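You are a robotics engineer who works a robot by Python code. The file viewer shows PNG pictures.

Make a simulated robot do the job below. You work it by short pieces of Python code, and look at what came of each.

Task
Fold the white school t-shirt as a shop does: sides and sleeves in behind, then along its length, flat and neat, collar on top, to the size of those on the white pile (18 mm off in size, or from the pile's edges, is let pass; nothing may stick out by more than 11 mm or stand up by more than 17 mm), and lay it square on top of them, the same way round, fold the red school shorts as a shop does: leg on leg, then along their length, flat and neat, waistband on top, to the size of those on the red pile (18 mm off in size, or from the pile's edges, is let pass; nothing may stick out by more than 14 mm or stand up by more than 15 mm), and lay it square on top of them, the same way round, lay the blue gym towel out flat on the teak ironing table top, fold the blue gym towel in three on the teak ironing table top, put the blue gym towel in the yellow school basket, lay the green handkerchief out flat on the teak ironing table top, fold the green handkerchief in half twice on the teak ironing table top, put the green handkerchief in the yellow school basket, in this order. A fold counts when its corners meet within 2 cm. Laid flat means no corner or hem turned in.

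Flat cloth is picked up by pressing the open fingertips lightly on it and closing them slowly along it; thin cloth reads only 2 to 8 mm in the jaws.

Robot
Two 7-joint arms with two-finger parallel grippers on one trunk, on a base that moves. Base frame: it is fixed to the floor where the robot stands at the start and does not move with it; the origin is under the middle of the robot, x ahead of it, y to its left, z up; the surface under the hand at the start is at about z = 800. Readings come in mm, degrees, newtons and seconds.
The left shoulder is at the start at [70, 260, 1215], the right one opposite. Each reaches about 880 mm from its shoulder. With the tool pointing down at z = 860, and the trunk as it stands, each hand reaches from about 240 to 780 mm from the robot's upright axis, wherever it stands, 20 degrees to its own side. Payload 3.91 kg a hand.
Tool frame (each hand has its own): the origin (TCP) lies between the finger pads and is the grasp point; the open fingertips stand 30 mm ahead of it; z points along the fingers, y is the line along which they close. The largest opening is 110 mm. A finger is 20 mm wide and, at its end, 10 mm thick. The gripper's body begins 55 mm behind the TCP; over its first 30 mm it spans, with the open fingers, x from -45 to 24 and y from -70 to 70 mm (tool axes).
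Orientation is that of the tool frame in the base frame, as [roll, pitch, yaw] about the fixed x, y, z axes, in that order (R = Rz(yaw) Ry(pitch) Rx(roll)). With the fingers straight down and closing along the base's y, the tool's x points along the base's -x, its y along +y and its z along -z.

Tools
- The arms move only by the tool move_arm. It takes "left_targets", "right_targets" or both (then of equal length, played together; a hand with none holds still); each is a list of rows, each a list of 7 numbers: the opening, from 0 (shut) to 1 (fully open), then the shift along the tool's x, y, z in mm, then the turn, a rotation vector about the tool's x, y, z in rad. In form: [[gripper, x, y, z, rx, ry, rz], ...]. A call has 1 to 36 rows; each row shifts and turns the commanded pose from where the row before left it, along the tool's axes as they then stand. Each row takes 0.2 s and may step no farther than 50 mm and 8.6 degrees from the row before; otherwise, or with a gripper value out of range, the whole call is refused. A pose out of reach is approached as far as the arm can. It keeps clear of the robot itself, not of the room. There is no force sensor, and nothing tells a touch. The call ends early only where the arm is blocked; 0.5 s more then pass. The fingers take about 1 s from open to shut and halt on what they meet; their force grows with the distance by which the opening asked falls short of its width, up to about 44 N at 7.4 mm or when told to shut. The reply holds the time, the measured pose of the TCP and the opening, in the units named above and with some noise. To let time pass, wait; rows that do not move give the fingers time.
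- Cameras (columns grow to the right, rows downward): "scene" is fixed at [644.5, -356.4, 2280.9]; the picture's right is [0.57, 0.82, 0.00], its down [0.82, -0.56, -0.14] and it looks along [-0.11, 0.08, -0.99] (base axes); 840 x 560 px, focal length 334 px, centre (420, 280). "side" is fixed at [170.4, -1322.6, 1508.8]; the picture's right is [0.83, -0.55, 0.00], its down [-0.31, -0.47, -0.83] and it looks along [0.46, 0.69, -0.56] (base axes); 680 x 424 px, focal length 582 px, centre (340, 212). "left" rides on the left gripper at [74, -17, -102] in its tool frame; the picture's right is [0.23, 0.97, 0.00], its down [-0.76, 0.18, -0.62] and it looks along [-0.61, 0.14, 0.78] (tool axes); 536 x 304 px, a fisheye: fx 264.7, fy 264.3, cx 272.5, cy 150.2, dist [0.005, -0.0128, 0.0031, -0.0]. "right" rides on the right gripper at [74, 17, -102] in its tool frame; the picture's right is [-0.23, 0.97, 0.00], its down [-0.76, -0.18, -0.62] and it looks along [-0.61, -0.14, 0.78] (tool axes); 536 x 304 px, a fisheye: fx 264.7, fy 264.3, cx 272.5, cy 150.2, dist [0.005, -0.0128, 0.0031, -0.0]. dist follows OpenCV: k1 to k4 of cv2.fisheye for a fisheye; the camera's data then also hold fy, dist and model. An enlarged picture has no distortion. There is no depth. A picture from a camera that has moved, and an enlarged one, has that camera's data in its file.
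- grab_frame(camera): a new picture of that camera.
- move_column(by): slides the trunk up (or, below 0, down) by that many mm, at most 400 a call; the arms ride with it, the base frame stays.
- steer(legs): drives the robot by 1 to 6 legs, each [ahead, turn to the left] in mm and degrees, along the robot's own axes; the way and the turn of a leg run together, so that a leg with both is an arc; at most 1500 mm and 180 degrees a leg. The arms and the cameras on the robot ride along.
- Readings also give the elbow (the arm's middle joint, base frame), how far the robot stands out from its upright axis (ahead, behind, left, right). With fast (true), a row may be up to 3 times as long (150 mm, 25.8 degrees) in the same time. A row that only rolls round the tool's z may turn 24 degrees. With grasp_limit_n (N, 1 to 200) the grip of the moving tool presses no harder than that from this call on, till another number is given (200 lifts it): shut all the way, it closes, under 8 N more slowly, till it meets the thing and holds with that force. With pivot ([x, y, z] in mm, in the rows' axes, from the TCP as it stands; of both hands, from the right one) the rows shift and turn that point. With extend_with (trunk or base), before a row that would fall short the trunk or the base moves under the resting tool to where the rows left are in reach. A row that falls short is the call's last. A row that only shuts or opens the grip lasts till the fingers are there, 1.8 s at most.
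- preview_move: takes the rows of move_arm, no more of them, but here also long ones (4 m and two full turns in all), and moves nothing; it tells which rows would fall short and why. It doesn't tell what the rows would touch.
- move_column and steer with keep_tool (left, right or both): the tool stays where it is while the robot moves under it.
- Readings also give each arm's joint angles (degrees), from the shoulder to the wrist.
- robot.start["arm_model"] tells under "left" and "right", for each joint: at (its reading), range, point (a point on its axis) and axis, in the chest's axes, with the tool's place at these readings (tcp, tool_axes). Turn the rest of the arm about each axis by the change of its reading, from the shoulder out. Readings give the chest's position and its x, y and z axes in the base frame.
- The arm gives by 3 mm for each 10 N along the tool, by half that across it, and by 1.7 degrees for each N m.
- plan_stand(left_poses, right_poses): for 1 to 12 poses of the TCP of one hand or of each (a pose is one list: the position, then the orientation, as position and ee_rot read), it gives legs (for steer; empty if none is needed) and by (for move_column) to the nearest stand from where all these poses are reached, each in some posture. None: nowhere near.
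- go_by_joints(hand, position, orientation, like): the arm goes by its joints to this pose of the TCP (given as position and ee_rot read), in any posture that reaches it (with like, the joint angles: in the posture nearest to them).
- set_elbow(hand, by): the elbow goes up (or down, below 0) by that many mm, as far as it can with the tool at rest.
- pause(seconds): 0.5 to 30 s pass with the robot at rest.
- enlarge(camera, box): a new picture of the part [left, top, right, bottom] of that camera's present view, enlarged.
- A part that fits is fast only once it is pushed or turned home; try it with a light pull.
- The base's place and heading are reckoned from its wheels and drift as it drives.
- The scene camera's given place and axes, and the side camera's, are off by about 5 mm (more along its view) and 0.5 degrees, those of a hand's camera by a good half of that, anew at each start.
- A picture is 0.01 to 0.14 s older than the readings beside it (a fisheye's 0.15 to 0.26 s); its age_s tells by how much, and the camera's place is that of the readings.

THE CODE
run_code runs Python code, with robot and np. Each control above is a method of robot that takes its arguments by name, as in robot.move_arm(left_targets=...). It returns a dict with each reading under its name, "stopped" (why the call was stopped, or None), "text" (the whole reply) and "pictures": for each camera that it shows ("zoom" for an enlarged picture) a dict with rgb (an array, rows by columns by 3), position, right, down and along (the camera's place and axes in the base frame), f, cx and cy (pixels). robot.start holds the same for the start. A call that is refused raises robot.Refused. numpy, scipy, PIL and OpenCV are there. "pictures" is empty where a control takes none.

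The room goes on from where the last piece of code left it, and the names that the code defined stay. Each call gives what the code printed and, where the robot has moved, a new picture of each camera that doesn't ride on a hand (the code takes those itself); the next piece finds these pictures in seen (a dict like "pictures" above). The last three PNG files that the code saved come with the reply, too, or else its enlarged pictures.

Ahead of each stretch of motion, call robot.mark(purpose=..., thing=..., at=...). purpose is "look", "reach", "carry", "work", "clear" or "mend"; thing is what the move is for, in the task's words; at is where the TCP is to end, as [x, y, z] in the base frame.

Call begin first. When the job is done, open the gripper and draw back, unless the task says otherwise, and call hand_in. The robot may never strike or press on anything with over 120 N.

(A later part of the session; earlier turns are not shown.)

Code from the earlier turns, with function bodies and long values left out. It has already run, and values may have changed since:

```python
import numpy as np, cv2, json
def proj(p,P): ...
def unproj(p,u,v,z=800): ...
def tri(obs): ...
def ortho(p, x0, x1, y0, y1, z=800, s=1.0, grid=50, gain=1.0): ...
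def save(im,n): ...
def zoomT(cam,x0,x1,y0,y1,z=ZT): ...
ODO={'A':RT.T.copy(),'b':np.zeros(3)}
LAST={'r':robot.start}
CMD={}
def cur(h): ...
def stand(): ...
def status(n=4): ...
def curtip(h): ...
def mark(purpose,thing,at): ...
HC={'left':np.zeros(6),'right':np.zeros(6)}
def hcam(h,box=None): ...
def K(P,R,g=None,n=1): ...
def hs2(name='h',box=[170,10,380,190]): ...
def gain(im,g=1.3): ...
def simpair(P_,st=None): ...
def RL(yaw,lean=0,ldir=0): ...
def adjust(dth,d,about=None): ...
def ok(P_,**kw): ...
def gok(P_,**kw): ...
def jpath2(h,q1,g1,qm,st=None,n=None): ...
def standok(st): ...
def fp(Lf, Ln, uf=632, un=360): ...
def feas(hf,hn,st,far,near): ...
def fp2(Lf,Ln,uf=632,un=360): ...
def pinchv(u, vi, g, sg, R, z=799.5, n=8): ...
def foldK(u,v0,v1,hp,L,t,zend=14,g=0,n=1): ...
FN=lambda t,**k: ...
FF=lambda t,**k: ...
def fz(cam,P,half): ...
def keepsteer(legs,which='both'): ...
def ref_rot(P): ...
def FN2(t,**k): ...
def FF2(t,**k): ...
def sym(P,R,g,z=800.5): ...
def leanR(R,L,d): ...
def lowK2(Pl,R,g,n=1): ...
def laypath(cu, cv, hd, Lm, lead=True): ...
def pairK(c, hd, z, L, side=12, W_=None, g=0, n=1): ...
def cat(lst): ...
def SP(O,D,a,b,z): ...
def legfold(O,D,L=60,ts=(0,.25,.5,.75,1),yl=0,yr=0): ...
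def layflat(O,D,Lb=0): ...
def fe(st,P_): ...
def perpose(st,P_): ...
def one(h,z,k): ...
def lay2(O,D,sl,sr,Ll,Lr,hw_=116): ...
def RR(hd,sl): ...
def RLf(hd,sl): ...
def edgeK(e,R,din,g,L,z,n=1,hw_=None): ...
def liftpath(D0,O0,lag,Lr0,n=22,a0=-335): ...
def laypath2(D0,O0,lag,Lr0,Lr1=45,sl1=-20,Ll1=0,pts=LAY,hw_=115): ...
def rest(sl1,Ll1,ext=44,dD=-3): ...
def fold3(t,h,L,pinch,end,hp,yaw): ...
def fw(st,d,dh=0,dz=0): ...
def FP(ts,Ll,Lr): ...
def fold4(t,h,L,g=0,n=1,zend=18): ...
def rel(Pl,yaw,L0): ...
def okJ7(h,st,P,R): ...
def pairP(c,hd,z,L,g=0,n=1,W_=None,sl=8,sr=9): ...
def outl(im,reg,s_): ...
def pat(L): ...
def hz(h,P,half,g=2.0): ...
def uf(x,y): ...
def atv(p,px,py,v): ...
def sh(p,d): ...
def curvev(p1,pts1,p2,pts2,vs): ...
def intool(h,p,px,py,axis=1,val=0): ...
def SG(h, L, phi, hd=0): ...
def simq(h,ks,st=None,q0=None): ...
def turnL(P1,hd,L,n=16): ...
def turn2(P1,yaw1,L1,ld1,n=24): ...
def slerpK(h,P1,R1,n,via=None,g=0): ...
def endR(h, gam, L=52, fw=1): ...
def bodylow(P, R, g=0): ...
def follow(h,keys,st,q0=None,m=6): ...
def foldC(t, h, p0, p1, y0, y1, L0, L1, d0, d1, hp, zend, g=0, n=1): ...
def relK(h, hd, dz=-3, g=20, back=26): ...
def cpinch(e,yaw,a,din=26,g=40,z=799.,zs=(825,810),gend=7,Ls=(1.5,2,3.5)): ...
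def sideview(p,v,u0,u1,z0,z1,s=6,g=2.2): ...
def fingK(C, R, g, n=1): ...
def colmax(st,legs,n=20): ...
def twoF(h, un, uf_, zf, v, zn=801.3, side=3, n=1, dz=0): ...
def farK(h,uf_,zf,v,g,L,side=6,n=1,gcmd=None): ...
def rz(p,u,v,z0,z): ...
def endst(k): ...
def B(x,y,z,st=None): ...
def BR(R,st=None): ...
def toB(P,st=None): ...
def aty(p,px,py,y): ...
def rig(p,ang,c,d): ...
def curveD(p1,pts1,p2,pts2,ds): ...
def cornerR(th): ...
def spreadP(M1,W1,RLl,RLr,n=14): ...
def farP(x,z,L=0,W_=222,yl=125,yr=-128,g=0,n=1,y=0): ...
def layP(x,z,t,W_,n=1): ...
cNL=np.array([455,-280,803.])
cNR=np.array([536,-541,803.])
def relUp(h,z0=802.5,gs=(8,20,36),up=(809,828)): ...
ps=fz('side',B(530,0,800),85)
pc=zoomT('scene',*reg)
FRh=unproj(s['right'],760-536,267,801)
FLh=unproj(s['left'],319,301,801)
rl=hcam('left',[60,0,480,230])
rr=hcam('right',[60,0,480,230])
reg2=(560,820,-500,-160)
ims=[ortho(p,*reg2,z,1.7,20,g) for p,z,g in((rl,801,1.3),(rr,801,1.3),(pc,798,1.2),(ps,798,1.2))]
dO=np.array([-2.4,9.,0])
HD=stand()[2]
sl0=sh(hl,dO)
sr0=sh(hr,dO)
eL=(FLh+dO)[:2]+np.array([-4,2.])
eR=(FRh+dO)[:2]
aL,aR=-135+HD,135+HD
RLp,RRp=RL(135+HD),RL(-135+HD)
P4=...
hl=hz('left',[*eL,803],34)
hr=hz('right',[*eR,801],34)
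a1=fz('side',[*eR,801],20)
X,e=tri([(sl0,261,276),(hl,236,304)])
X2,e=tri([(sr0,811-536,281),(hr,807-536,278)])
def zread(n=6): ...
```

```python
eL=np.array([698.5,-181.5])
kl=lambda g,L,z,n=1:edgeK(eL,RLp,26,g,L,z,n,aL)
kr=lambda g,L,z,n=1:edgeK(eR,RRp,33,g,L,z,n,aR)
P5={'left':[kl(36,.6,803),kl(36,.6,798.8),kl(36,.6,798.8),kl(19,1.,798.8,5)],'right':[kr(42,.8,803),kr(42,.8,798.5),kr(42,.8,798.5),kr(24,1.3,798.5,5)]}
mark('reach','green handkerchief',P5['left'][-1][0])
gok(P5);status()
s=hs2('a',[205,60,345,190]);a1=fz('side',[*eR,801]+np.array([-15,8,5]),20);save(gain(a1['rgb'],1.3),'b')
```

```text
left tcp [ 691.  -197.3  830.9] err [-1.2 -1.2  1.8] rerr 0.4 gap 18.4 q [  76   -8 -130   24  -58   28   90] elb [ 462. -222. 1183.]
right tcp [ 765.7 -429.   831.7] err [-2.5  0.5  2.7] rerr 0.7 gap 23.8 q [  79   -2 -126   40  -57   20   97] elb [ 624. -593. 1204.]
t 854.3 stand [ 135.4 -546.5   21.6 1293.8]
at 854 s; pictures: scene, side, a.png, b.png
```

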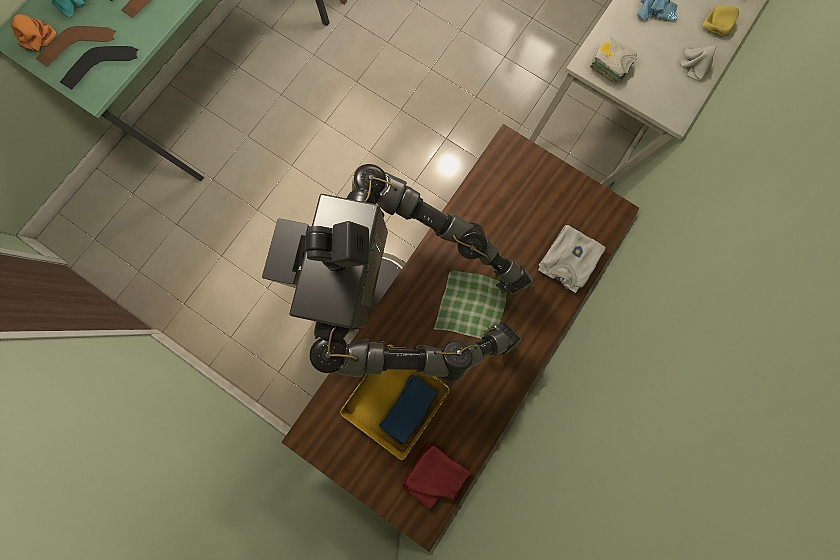

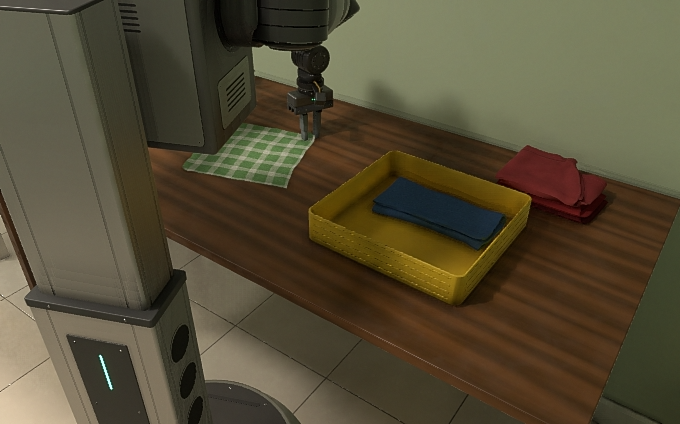

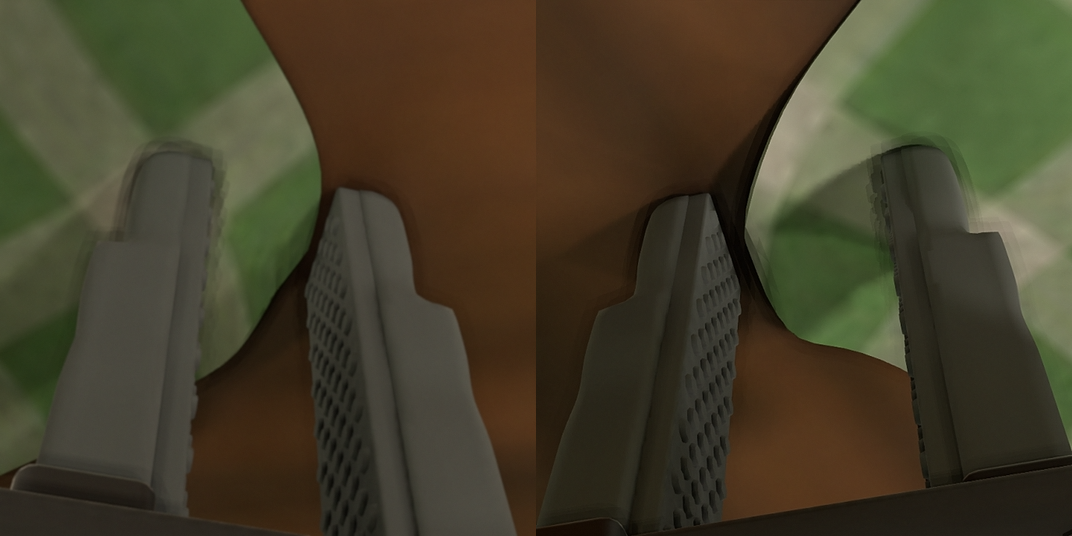

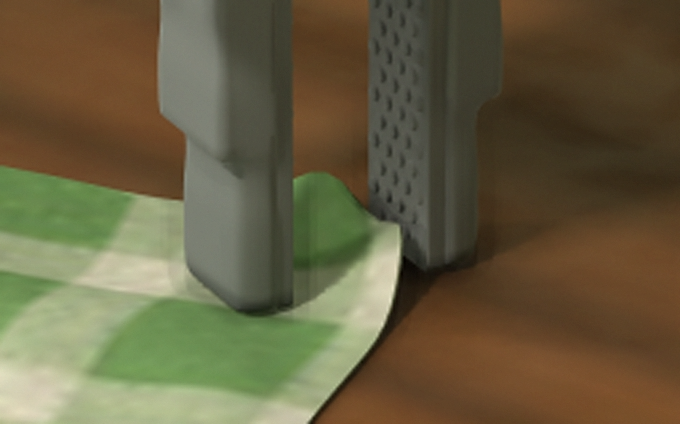

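```python
s=hs2('a',[245,90,305,150]);save(np.hstack([gain(s[h]['rgb'],1.9) for h in('left','right')]),'a')
```

```text
at 854 s; pictures: a.png
```

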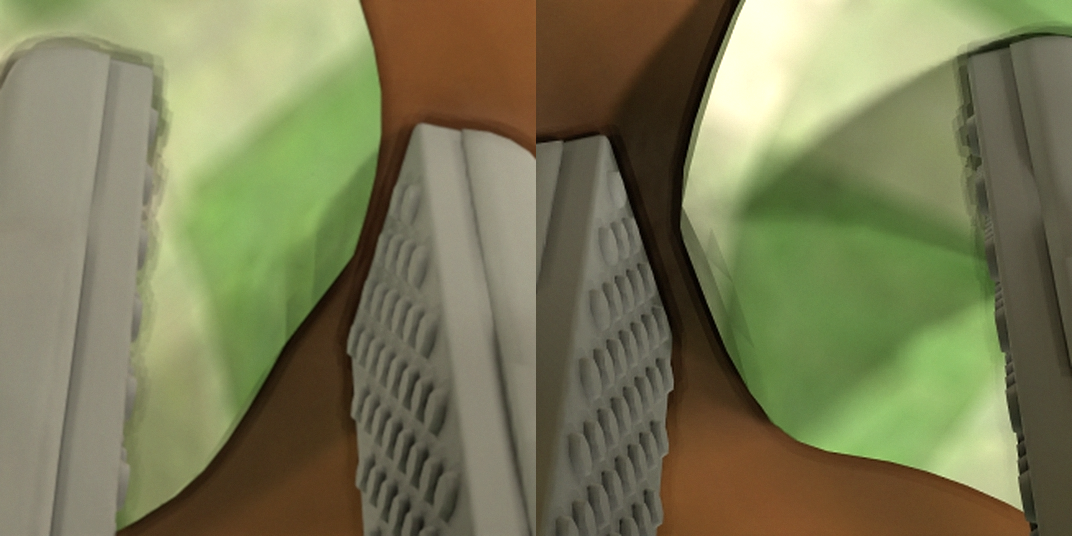

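```python
P6={'left':[kl(10,1.5,798.8,3),kl(4,2,798.8,3),edgeK(eL,RLp,24,0,2,798.8,3,aL),edgeK(eL,RLp,24,0,2,798.8,1,aL)],'right':[kr(12,1.8,798.5,3),kr(4,2,798.5,3),edgeK(eR,RRp,31,0,2,798.5,3,aR),edgeK(eR,RRp,31,0,2,798.5,1,aR)]}
mark('reach','green handkerchief',P6['left'][-1][0])
gok(P6);status()
p0L=toB(curtip('left'));p0R=toB(curtip('right'));print(p0L,p0R)
P7={'left':[K(B(p0L[0]-2,p0L[1],808),BR(RL(135,2,-45)),0,1),K(B(p0L[0]-10,p0L[1],826),BR(RL(131,4,-45)),0,2)],'right':[K(B(p0R[0]-2,p0R[1],808),BR(RL(-135,2,45)),0,1),K(B(p0R[0]-10,p0R[1],826),BR(RL(-131,4,45)),0,2)]}
mark('work','green handkerchief',P7['left'][-1][0])
gok(P7);status()
s=hs2('a',[205,60,345,190]);ps=fz('side',B(530,0,800),85);save(gain(ps['rgb'],1.3),'b')
```

```text
left tcp [ 688.9 -202.6  830.7] err [-0.5 -0.1  1.6] rerr 0.2 gap 1.7 q [  76   -8 -128   25  -59   27   90] elb [ 465. -219. 1186.]
right tcp [ 757.9 -423.3  832. ] err [-1.4  2.4  3.2] rerr 0.4 gap 1.7 q [  79   -2 -125   41  -57   19   97] elb [ 624. -591. 1203.]
t 857.6 stand [ 135.8 -548.6   21.6 1293.3]
[641.46 116.72 799.15] [ 624.13 -114.98  798.85]
left tcp [ 676.9 -206.7  855.4] err [-0.9 -0.3 -0.5] rerr 0.3 gap 1.7 q [  80    4 -113   51  -61    6   92] elb [ 454. -143. 1216.]
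right tcp [ 747.5 -430.1  856. ] err [-0.7  0.8  0.1] rerr 0.4 gap 1.7 q [  83    6 -120   60  -56    7  100] elb [ 651. -633. 1234.]
t 858.7 stand [ 136.  -547.2   21.6 1293.7]
at 859 s; pictures: scene, side, a.png, b.png
```

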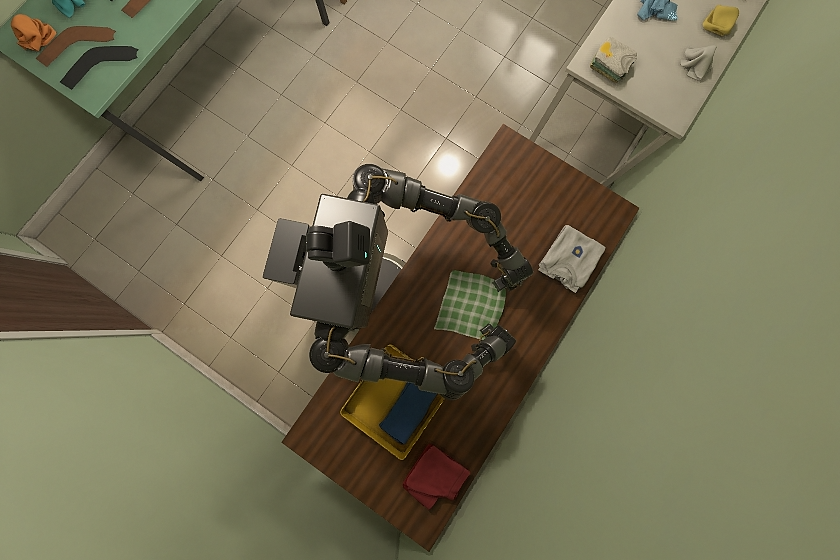

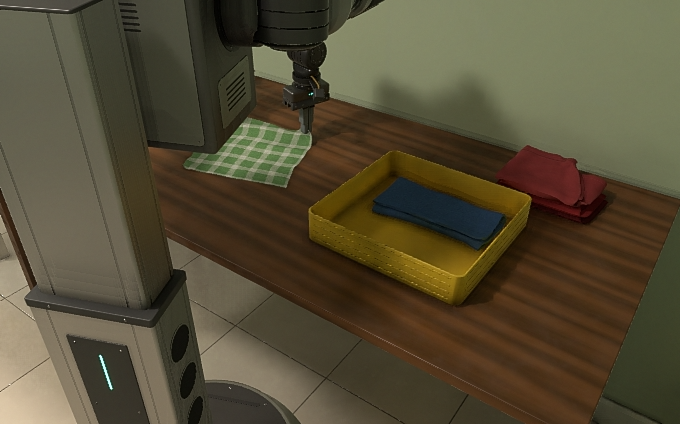

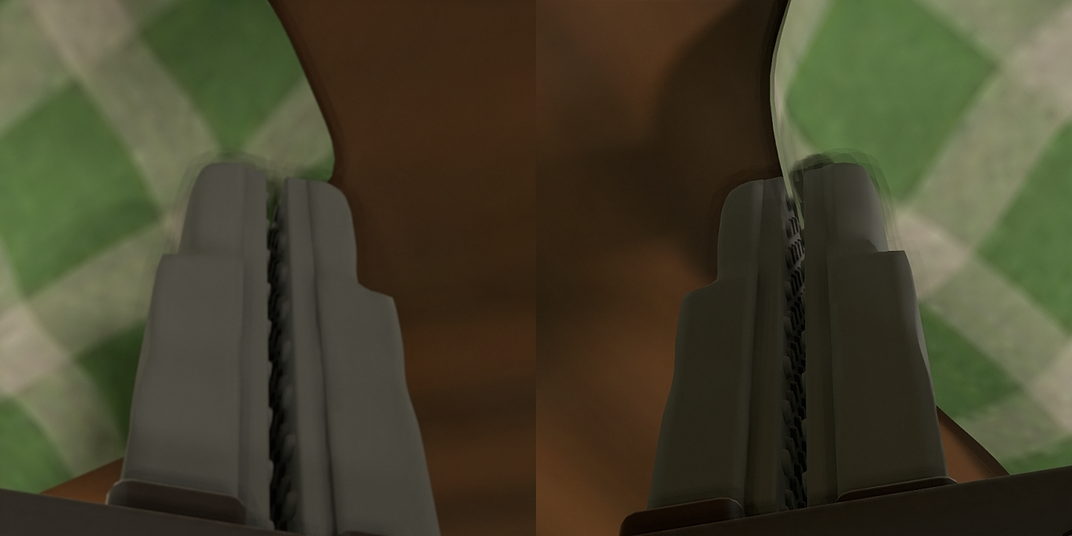

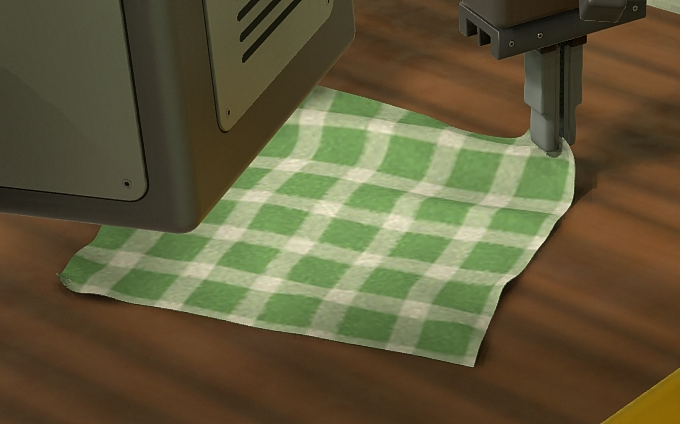

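```python
a1=fz('side',cNL,22);a2=fz('side',cNR,22);a3=fz('scene',cNL,18);a4=fz('scene',cNR,18)
save(np.hstack([np.vstack([gain(a1['rgb'],1.3),gain(a2['rgb'],1.3)]),np.vstack([gain(a3['rgb'][68:492,80:760],1.3),gain(a4['rgb'][68:492,80:760],1.3)])]),'b')
print(toB(unproj(ps,474,366,798)),toB(unproj(ps,57,275,808)))
def fold1(tl,tr,ts,hp=88,zend=822,L1=48):
    out={'left':[],'right':[]}
    for t in ts:
        for h,p0,p1,s_ in(('left',p0L,tl,1),('right',p0R,tr,-1)):
            k=foldC(t,h,(*p0[:2],812),p1,135*s_,45*s_,0,L1,0,-45*s_,hp,zend)
            P=k[0]+k[1][:,2]*30;P[1]-=s_*4*np.sin(np.pi*t)
            out[h].append(K(B(*P),BR(k[1]),0))
    return out
P8=fold1((410,118),(402,-113),np.linspace(.1,1,16))
print(ok(P8),simpair(P8))
for h in P8: print(h,simq(h,P8[h])[3::4]);print([toB(k[0]+k[1][:,2]*30).round().tolist() for k in P8[h]])
```

```text
[ 378.84 -139.41  798.  ] [400.52 131.17 808.  ]
(True, 'every row is in reach') [97, 109, 122, 135, 148, 162, 176, 190, 193, 194, 195, 197, 199, 202, 205, 209]
left [(True, [85, 19, -111, 87, -55, -8, 87]), (True, [87, 29, -113, 111, -46, -24, 71]), (True, [76, 38, -117, 121, -23, -42, 32]), (True, [53, 45, -119, 121, 21, -42, -34])]
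[[618.0, 116.0, 837.0], [604.0, 115.0, 851.0], [591.0, 114.0, 863.0], [577.0, 114.0, 874.0], [563.0, 114.0, 884.0], [549.0, 113.0, 892.0], [535.0, 113.0, 898.0], [521.0, 113.0, 899.0], [507.0, 114.0, 895.0], [493.0, 114.0, 888.0], [479.0, 114.0, 880.0], [466.0, 115.0, 871.0], [452.0, 116.0, 860.0], [438.0, 116.0, 848.0], [424.0, 117.0, 836.0], [410.0, 118.0, 822.0]]
right [(True, [90, 18, -119, 92, -49, -8, 93]), (True, [91, 27, -121, 113, -40, -25, 75]), (True, [80, 35, -125, 123, -17, -44, 34]), (True, [56, 42, -126, 122, 28, -44, -35])]
[[602.0, -114.0, 837.0], [589.0, -113.0, 851.0], [575.0, -112.0, 863.0], [562.0, -111.0, 874.0], [549.0, -111.0, 884.0], [535.0, -110.0, 892.0], [522.0, -110.0, 898.0], [509.0, -110.0, 899.0], [495.0, -110.0, 895.0], [482.0, -110.0, 888.0], [469.0, -110.0, 880.0], [455.0, -111.0, 871.0], [442.0, -111.0, 860.0], [429.0, -112.0, 848.0], [415.0, -112.0, 836.0], [402.0, -113.0, 822.0]]
at 859 s; pictures: scene, side, b.png
```

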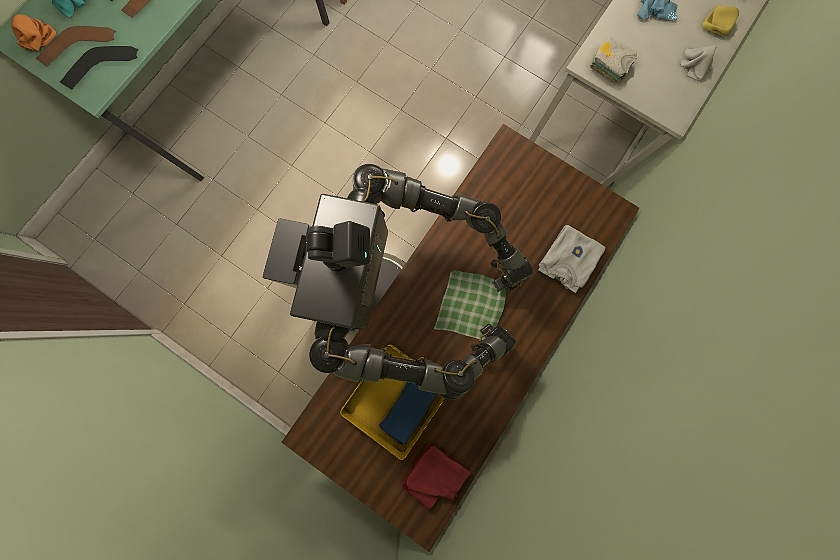

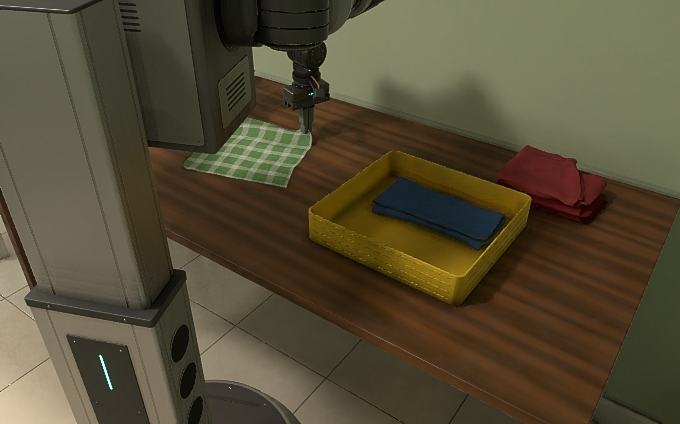

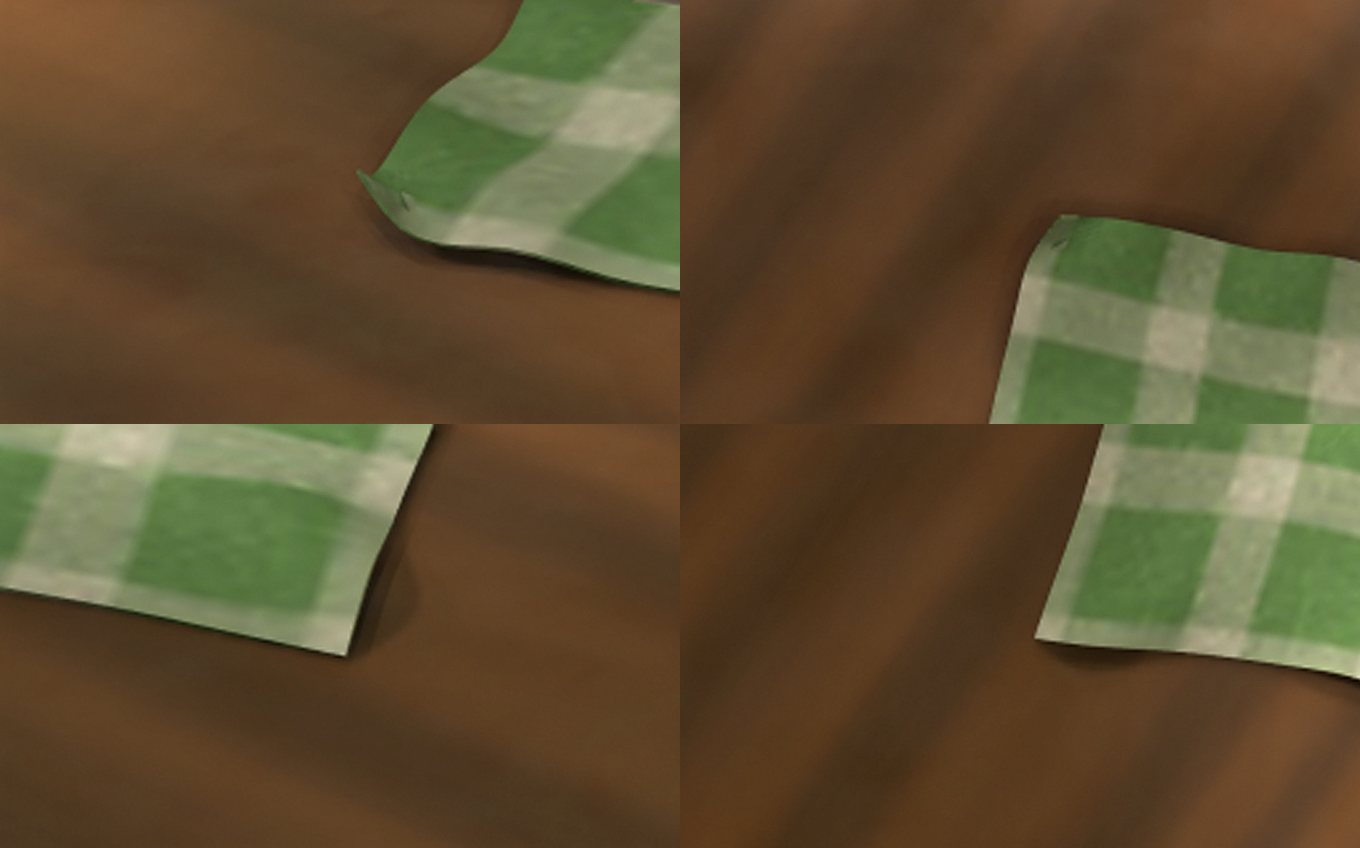

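```python
P8=fold1((413,117),(402,-116),np.linspace(.1,.94,15))
mark('work','green handkerchief',P8['left'][-1][0])
gok(P8);status()
s=hs2('a',[120,0,420,200]);ps=fz('side',B(450,0,800),75);save(gain(ps['rgb'],1.3),'b')
reg=(380,760,-600,-180);pc=zoomT('scene',*reg);save(ortho(pc,*reg,798,2,50,1.3),'c')
```

```text
left tcp [ 468.6 -273.   857.2] err [-1.7  0.4  0.4] rerr 0.2 gap 1.7 q [  57   44 -116  122    8  -44  -19] elb [ 236.   35. 1127.]
right tcp [ 556.2 -519.3  855.7] err [ 0.1  1.3 -1.1] rerr 0.3 gap 1.7 q [  61   42 -125  123   16  -46  -19] elb [ 618. -889. 1139.]
t 862.4 stand [ 136.2 -546.3   21.6 1295.6]
at 863 s; pictures: scene, side, a.png, b.png, c.png
```

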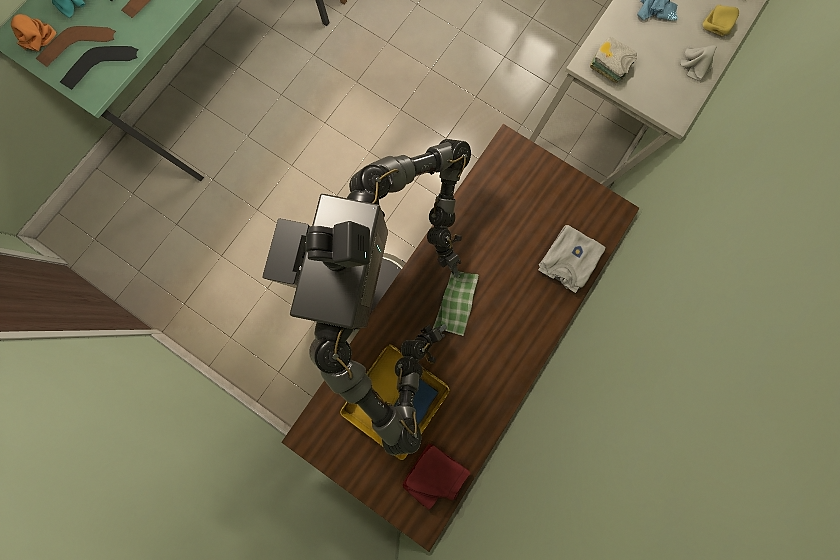

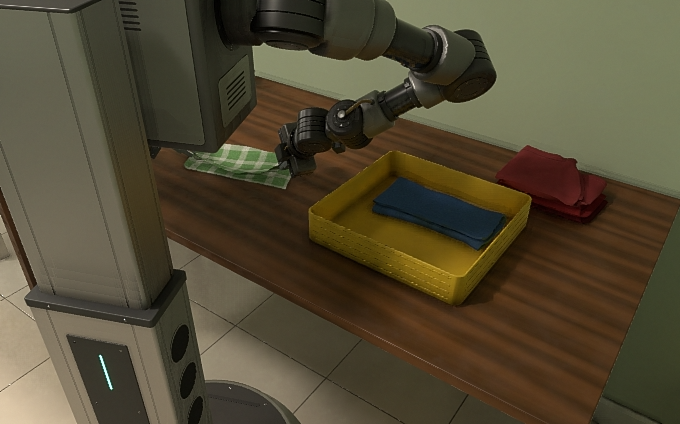

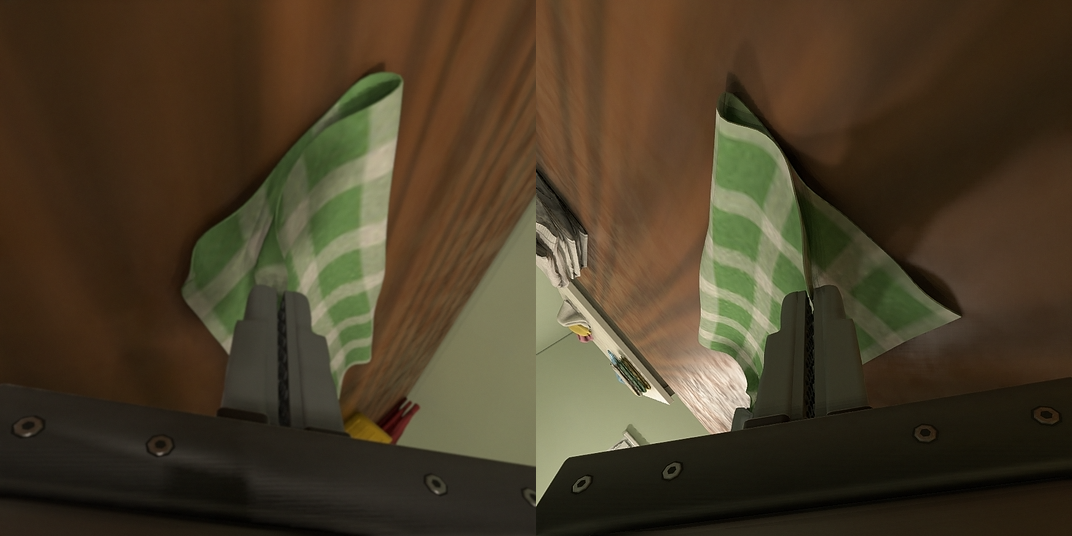

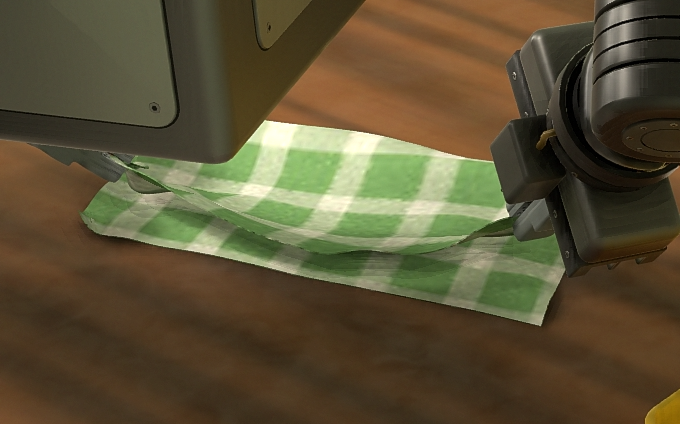

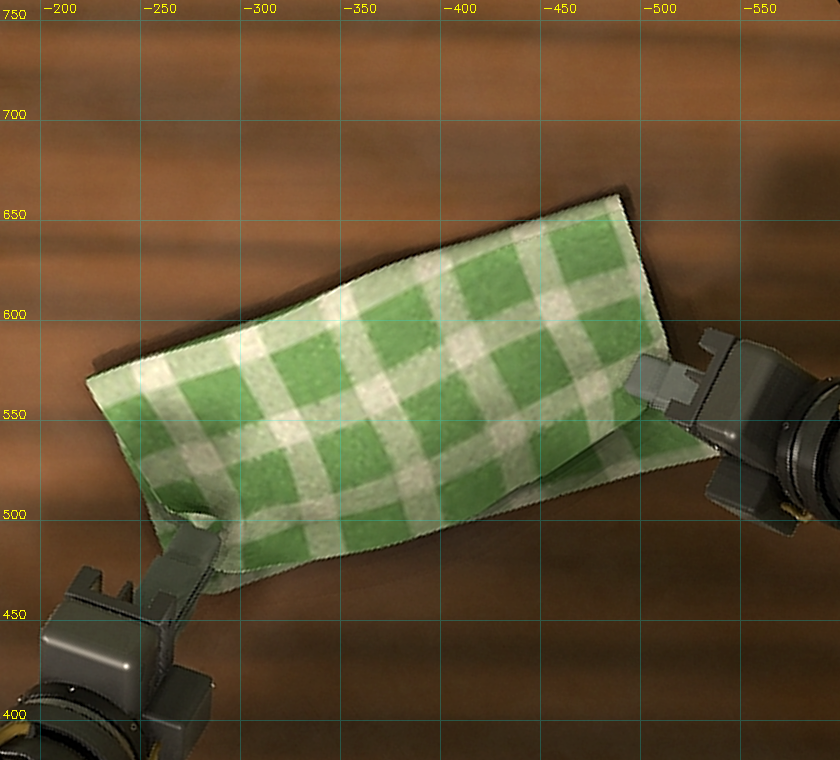

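```python
s2=hs2('a',[200,50,340,170]);save(np.hstack([gain(s2[h]['rgb'],1.5) for h in('left','right')]),'a')
a1=fz('side',curtip('left'),22);a2=fz('side',curtip('right')+[-10,0,-10],25);a3=fz('scene',curtip('left'),18);a4=fz('scene',curtip('right'),18)
save(np.hstack([np.vstack([gain(a1['rgb'],1.6),gain(a2['rgb'],1.5)]),np.vstack([gain(a3['rgb'][68:492,80:760],1.3),gain(a4['rgb'][68:492,80:760],1.3)])]),'b')
print('NR',toB(unproj(s['right'],961-536,317,801)),toB(unproj(ps,541,326,798)),'NL',toB(unproj(s['left'],181,292,811)),toB(unproj(ps,80,215,808)))
print(toB(curtip('left')),toB(curtip('right')))
```

```text
NR [ 370.66 -137.3   801.  ] [ 370.47 -140.45  798.  ] NL [404.7  134.69 811.  ] [401.01 128.07 808.  ]
[426.18 115.5  835.61] [ 414.8  -115.92  835.61]
at 863 s; pictures: a.png, b.png
```

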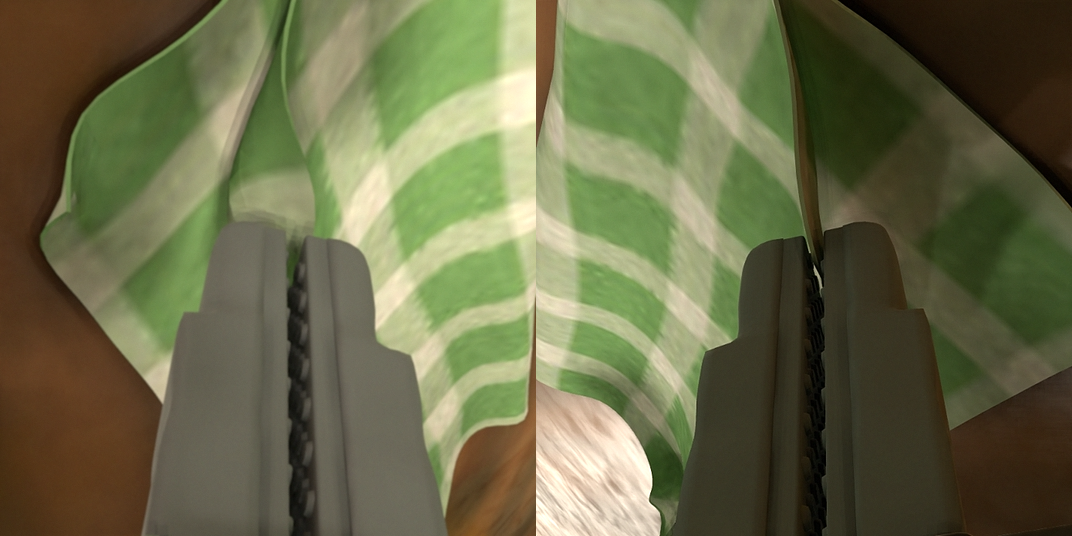

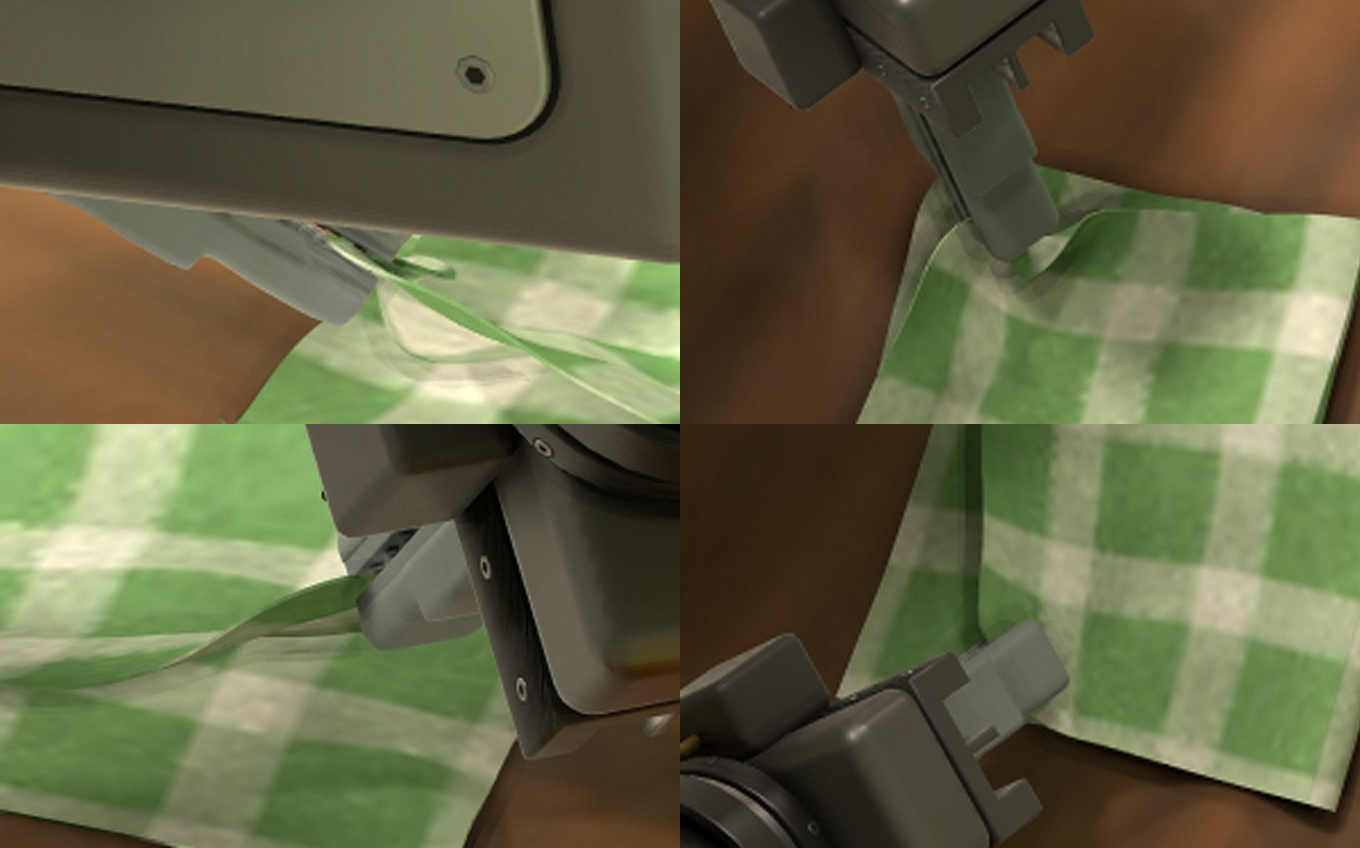

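```python
Rl_,Rr_=BR(RL(45,48,-45)),BR(RL(-45,48,45))
P9={'left':[K(B(420,116.5,825),Rl_,0,2),K(B(416,117,815),Rl_,0,2)],'right':[K(B(398,-119,825),Rr_,0,2),K(B(386,-122,815),Rr_,0,2)]}
mark('work','green handkerchief',P9['left'][-1][0])
gok(P9);status()
s=hs2('a',[120,0,420,200]);ps=fz('side',B(450,0,800),75);save(gain(ps['rgb'],1.3),'b')
reg=(400,700,-580,-200);pc=zoomT('scene',*reg);save(ortho(pc,*reg,800,2.6,20,1.3),'c')
```

```text
left tcp [ 457.4 -275.8  834.9] err [-1.9 -0.5 -0.2] rerr 0.2 gap 1.7 q [  51   45 -116  119   19  -40  -34] elb [ 216.   28. 1101.]
right tcp [ 528.3 -537.4  834.1] err [-2.9  0.4 -1. ] rerr 0.4 gap 1.7 q [  50   45 -121  122   29  -43  -41] elb [ 584. -915. 1097.]
t 863.8 stand [ 135.9 -546.7   21.6 1294. ]
at 864 s; pictures: scene, side, a.png, b.png, c.png
```

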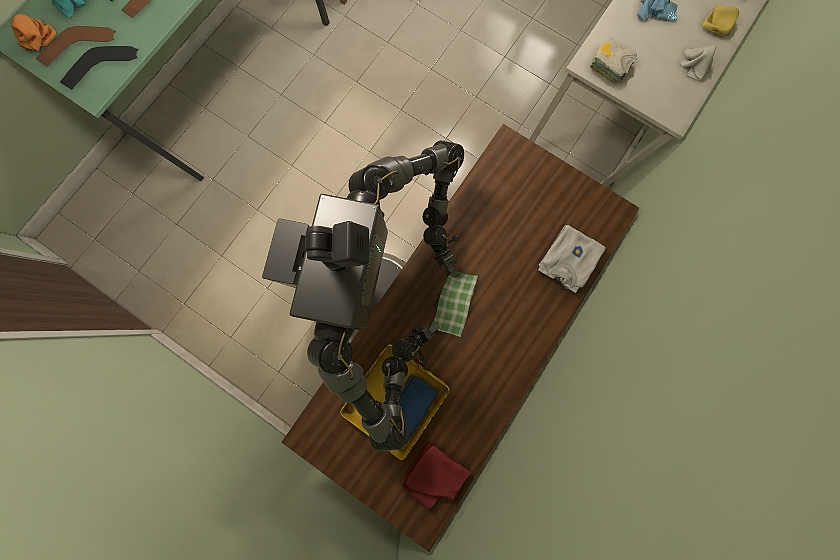

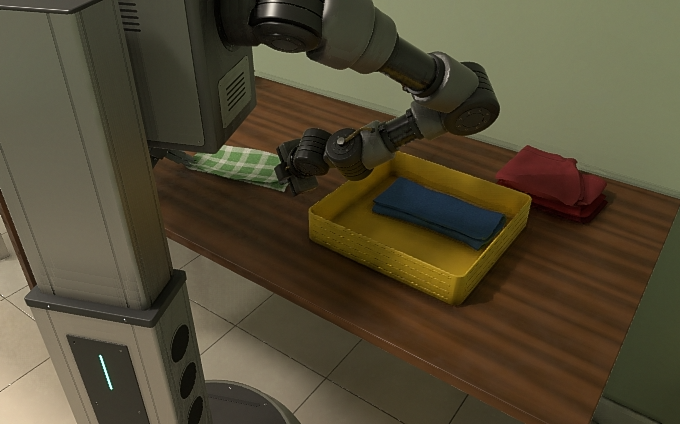

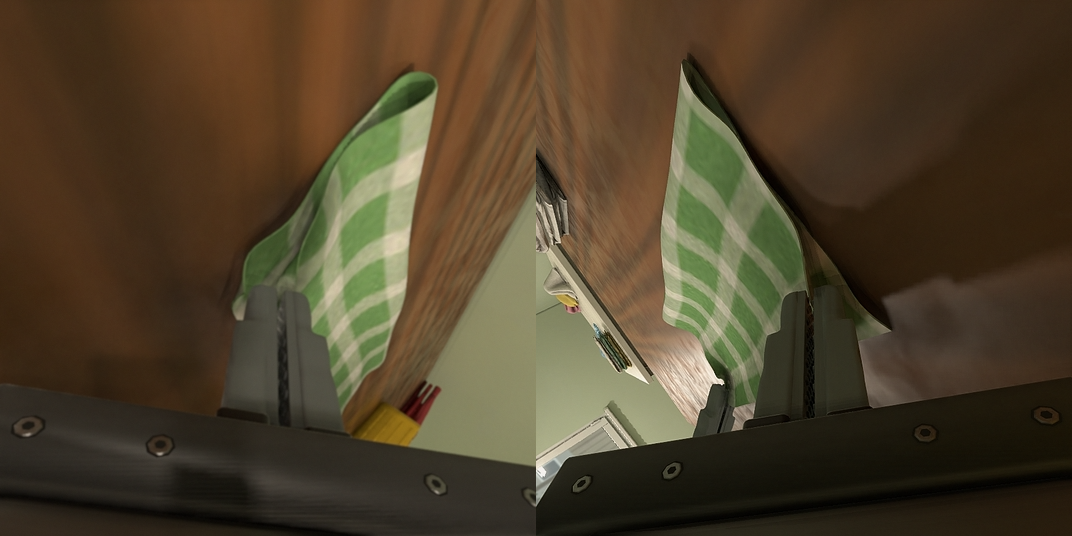

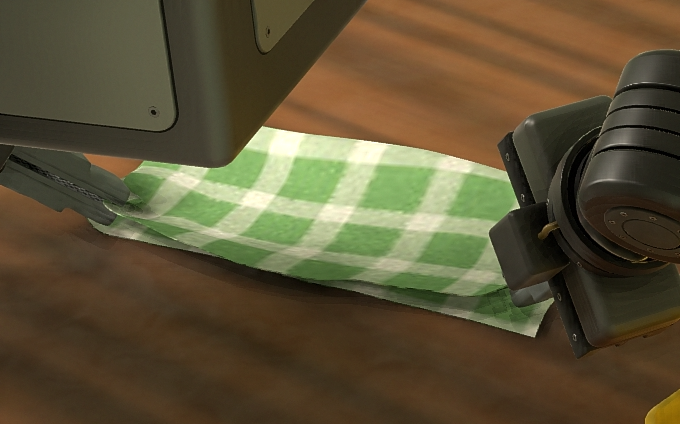

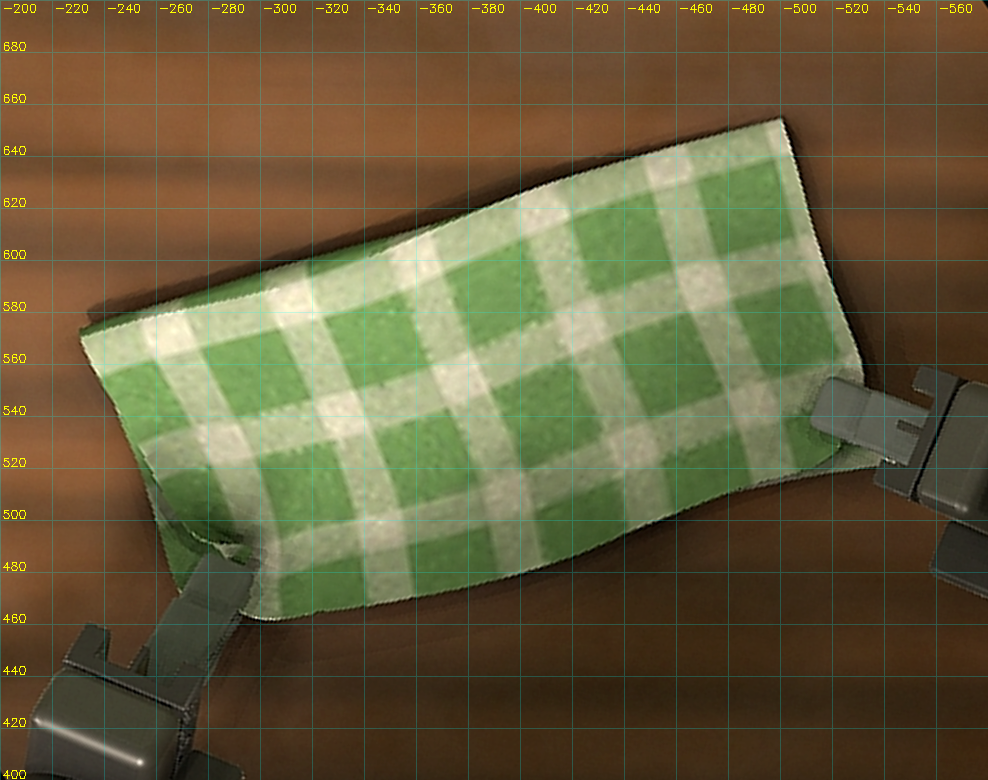

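```python
def rel2(h,hd,g=22,dz=-2):
    P0=curtip(h)+[0,0,dz];R=cur(h)[1];b=-np.array([np.cos(np.radians(hd)),np.sin(np.radians(hd)),0])
    return [lowK2(P0,R,g*.5,1),lowK2(P0,R,g,1),lowK2(P0,R,g,1),lowK2(P0+b*12+[0,0,2],R,g,1),lowK2(P0+b*26+[0,0,7],R,g,1),lowK2(P0+b*40+[0,0,22],R,g+4,1)]
P10={'left':rel2('left',-45+HD),'right':rel2('right',45+HD)}
print(ok(P10))
mark('clear','green handkerchief',P10['left'][-1][0])
gok(P10);r=robot.pause(seconds=1.);LAST['r']=r;status()
s=hs2('a',[120,0,420,200]);ps=fz('side',B(450,0,800),75);save(gain(ps['rgb'],1.3),'b')
pc=zoomT('scene',*reg);save(ortho(pc,*reg,800,2.6,20,1.3),'c')
```

```text
(True, 'every row is in reach')
left tcp [ 430.5 -263.4  866.1] err [-0.  -0.5  1.4] rerr 0.2 gap 25.5 q [  52   50 -117  127   20  -42  -37] elb [ 190.   51. 1120.]
right tcp [ 517.5 -566.2  865. ] err [-1.2  0.3  0.3] rerr 0.5 gap 25.6 q [  48   51 -121  130   31  -44  -47] elb [ 571. -950. 1108.]
t 866.6 stand [ 138.  -547.2   21.6 1293.3]
at 867 s; pictures: scene, side, a.png, b.png, c.png
```

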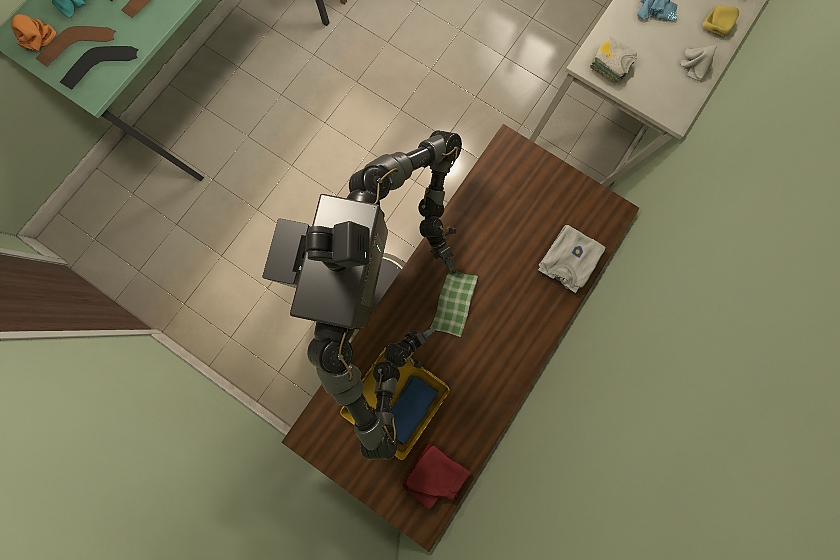

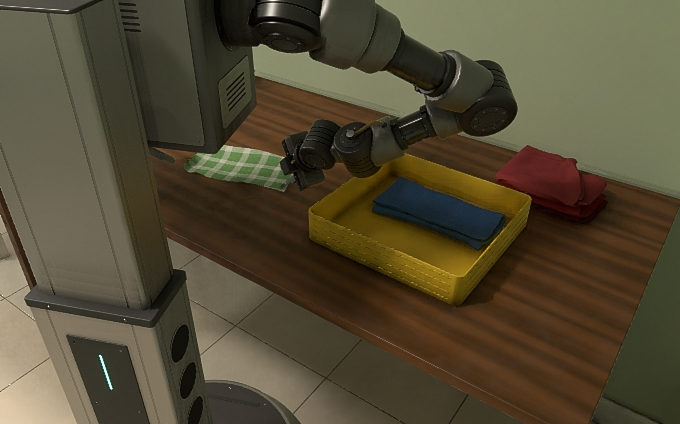

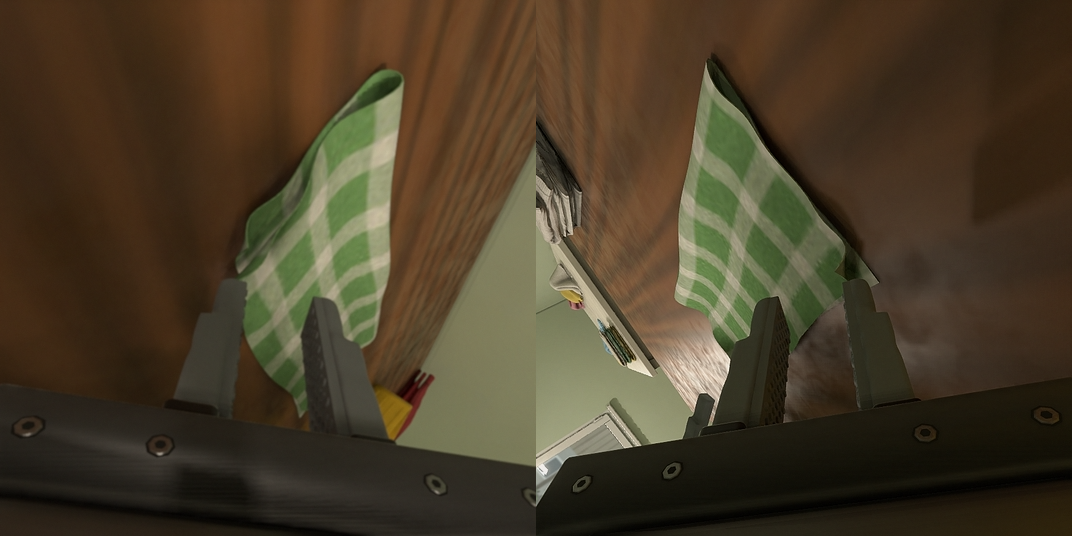

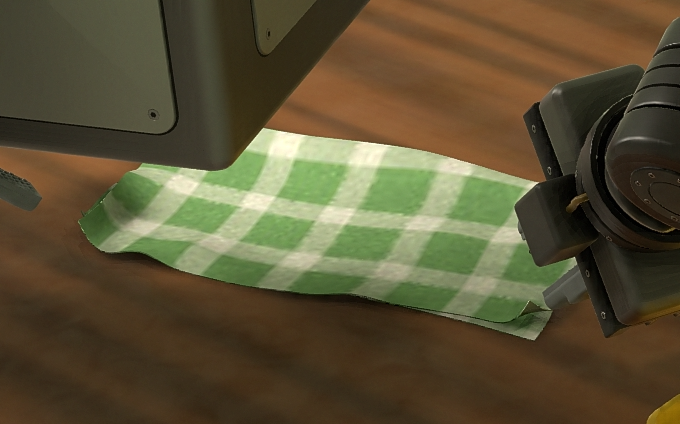

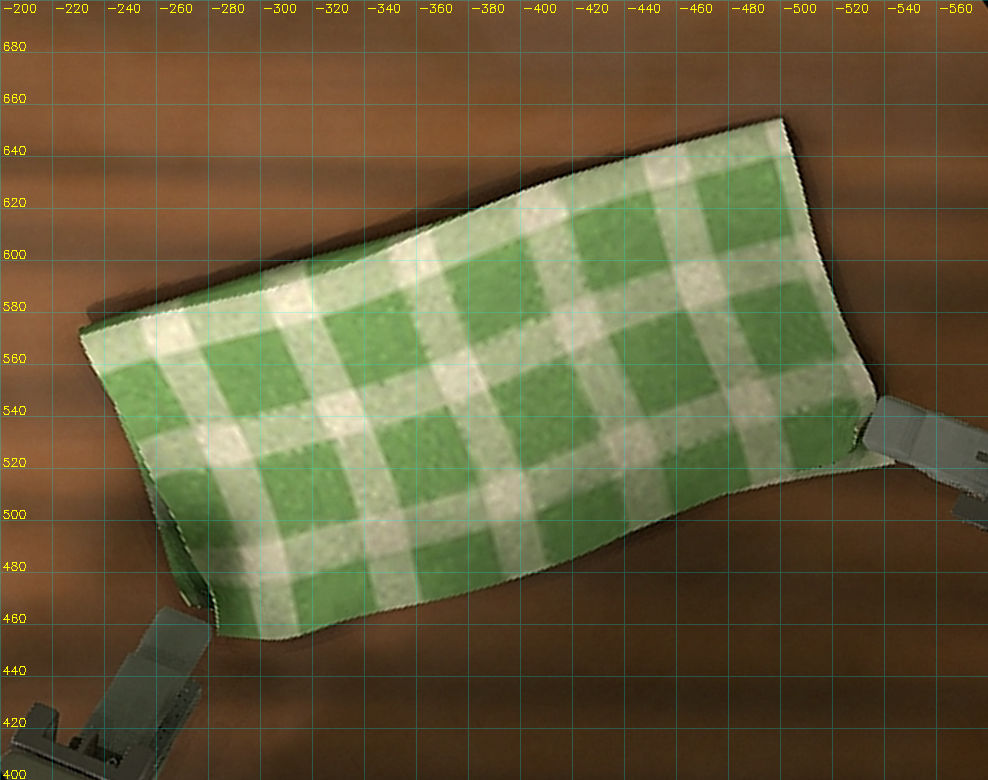

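```python
cl=np.array([465,-280,808.]);cr=np.array([528,-535,805.])
a1=fz('side',cl,22);a2=fz('side',cr,22);a3=fz('scene',cl,14);a4=fz('scene',cr,14)
save(np.vstack([gain(a1['rgb'],1.6),gain(a2['rgb'],1.5)]),'b');save(np.vstack([gain(a3['rgb'],1.5),gain(a4['rgb'],1.4)]),'c')
hl=hz('left',cl+[15,10,0],45);hr=hz('right',cr,35);save(np.hstack([gain(hl['rgb'],1.6),gain(hr['rgb'],1.6)]),'a')
```

```text
at 867 s; pictures: b.png, c.png, a.png
```

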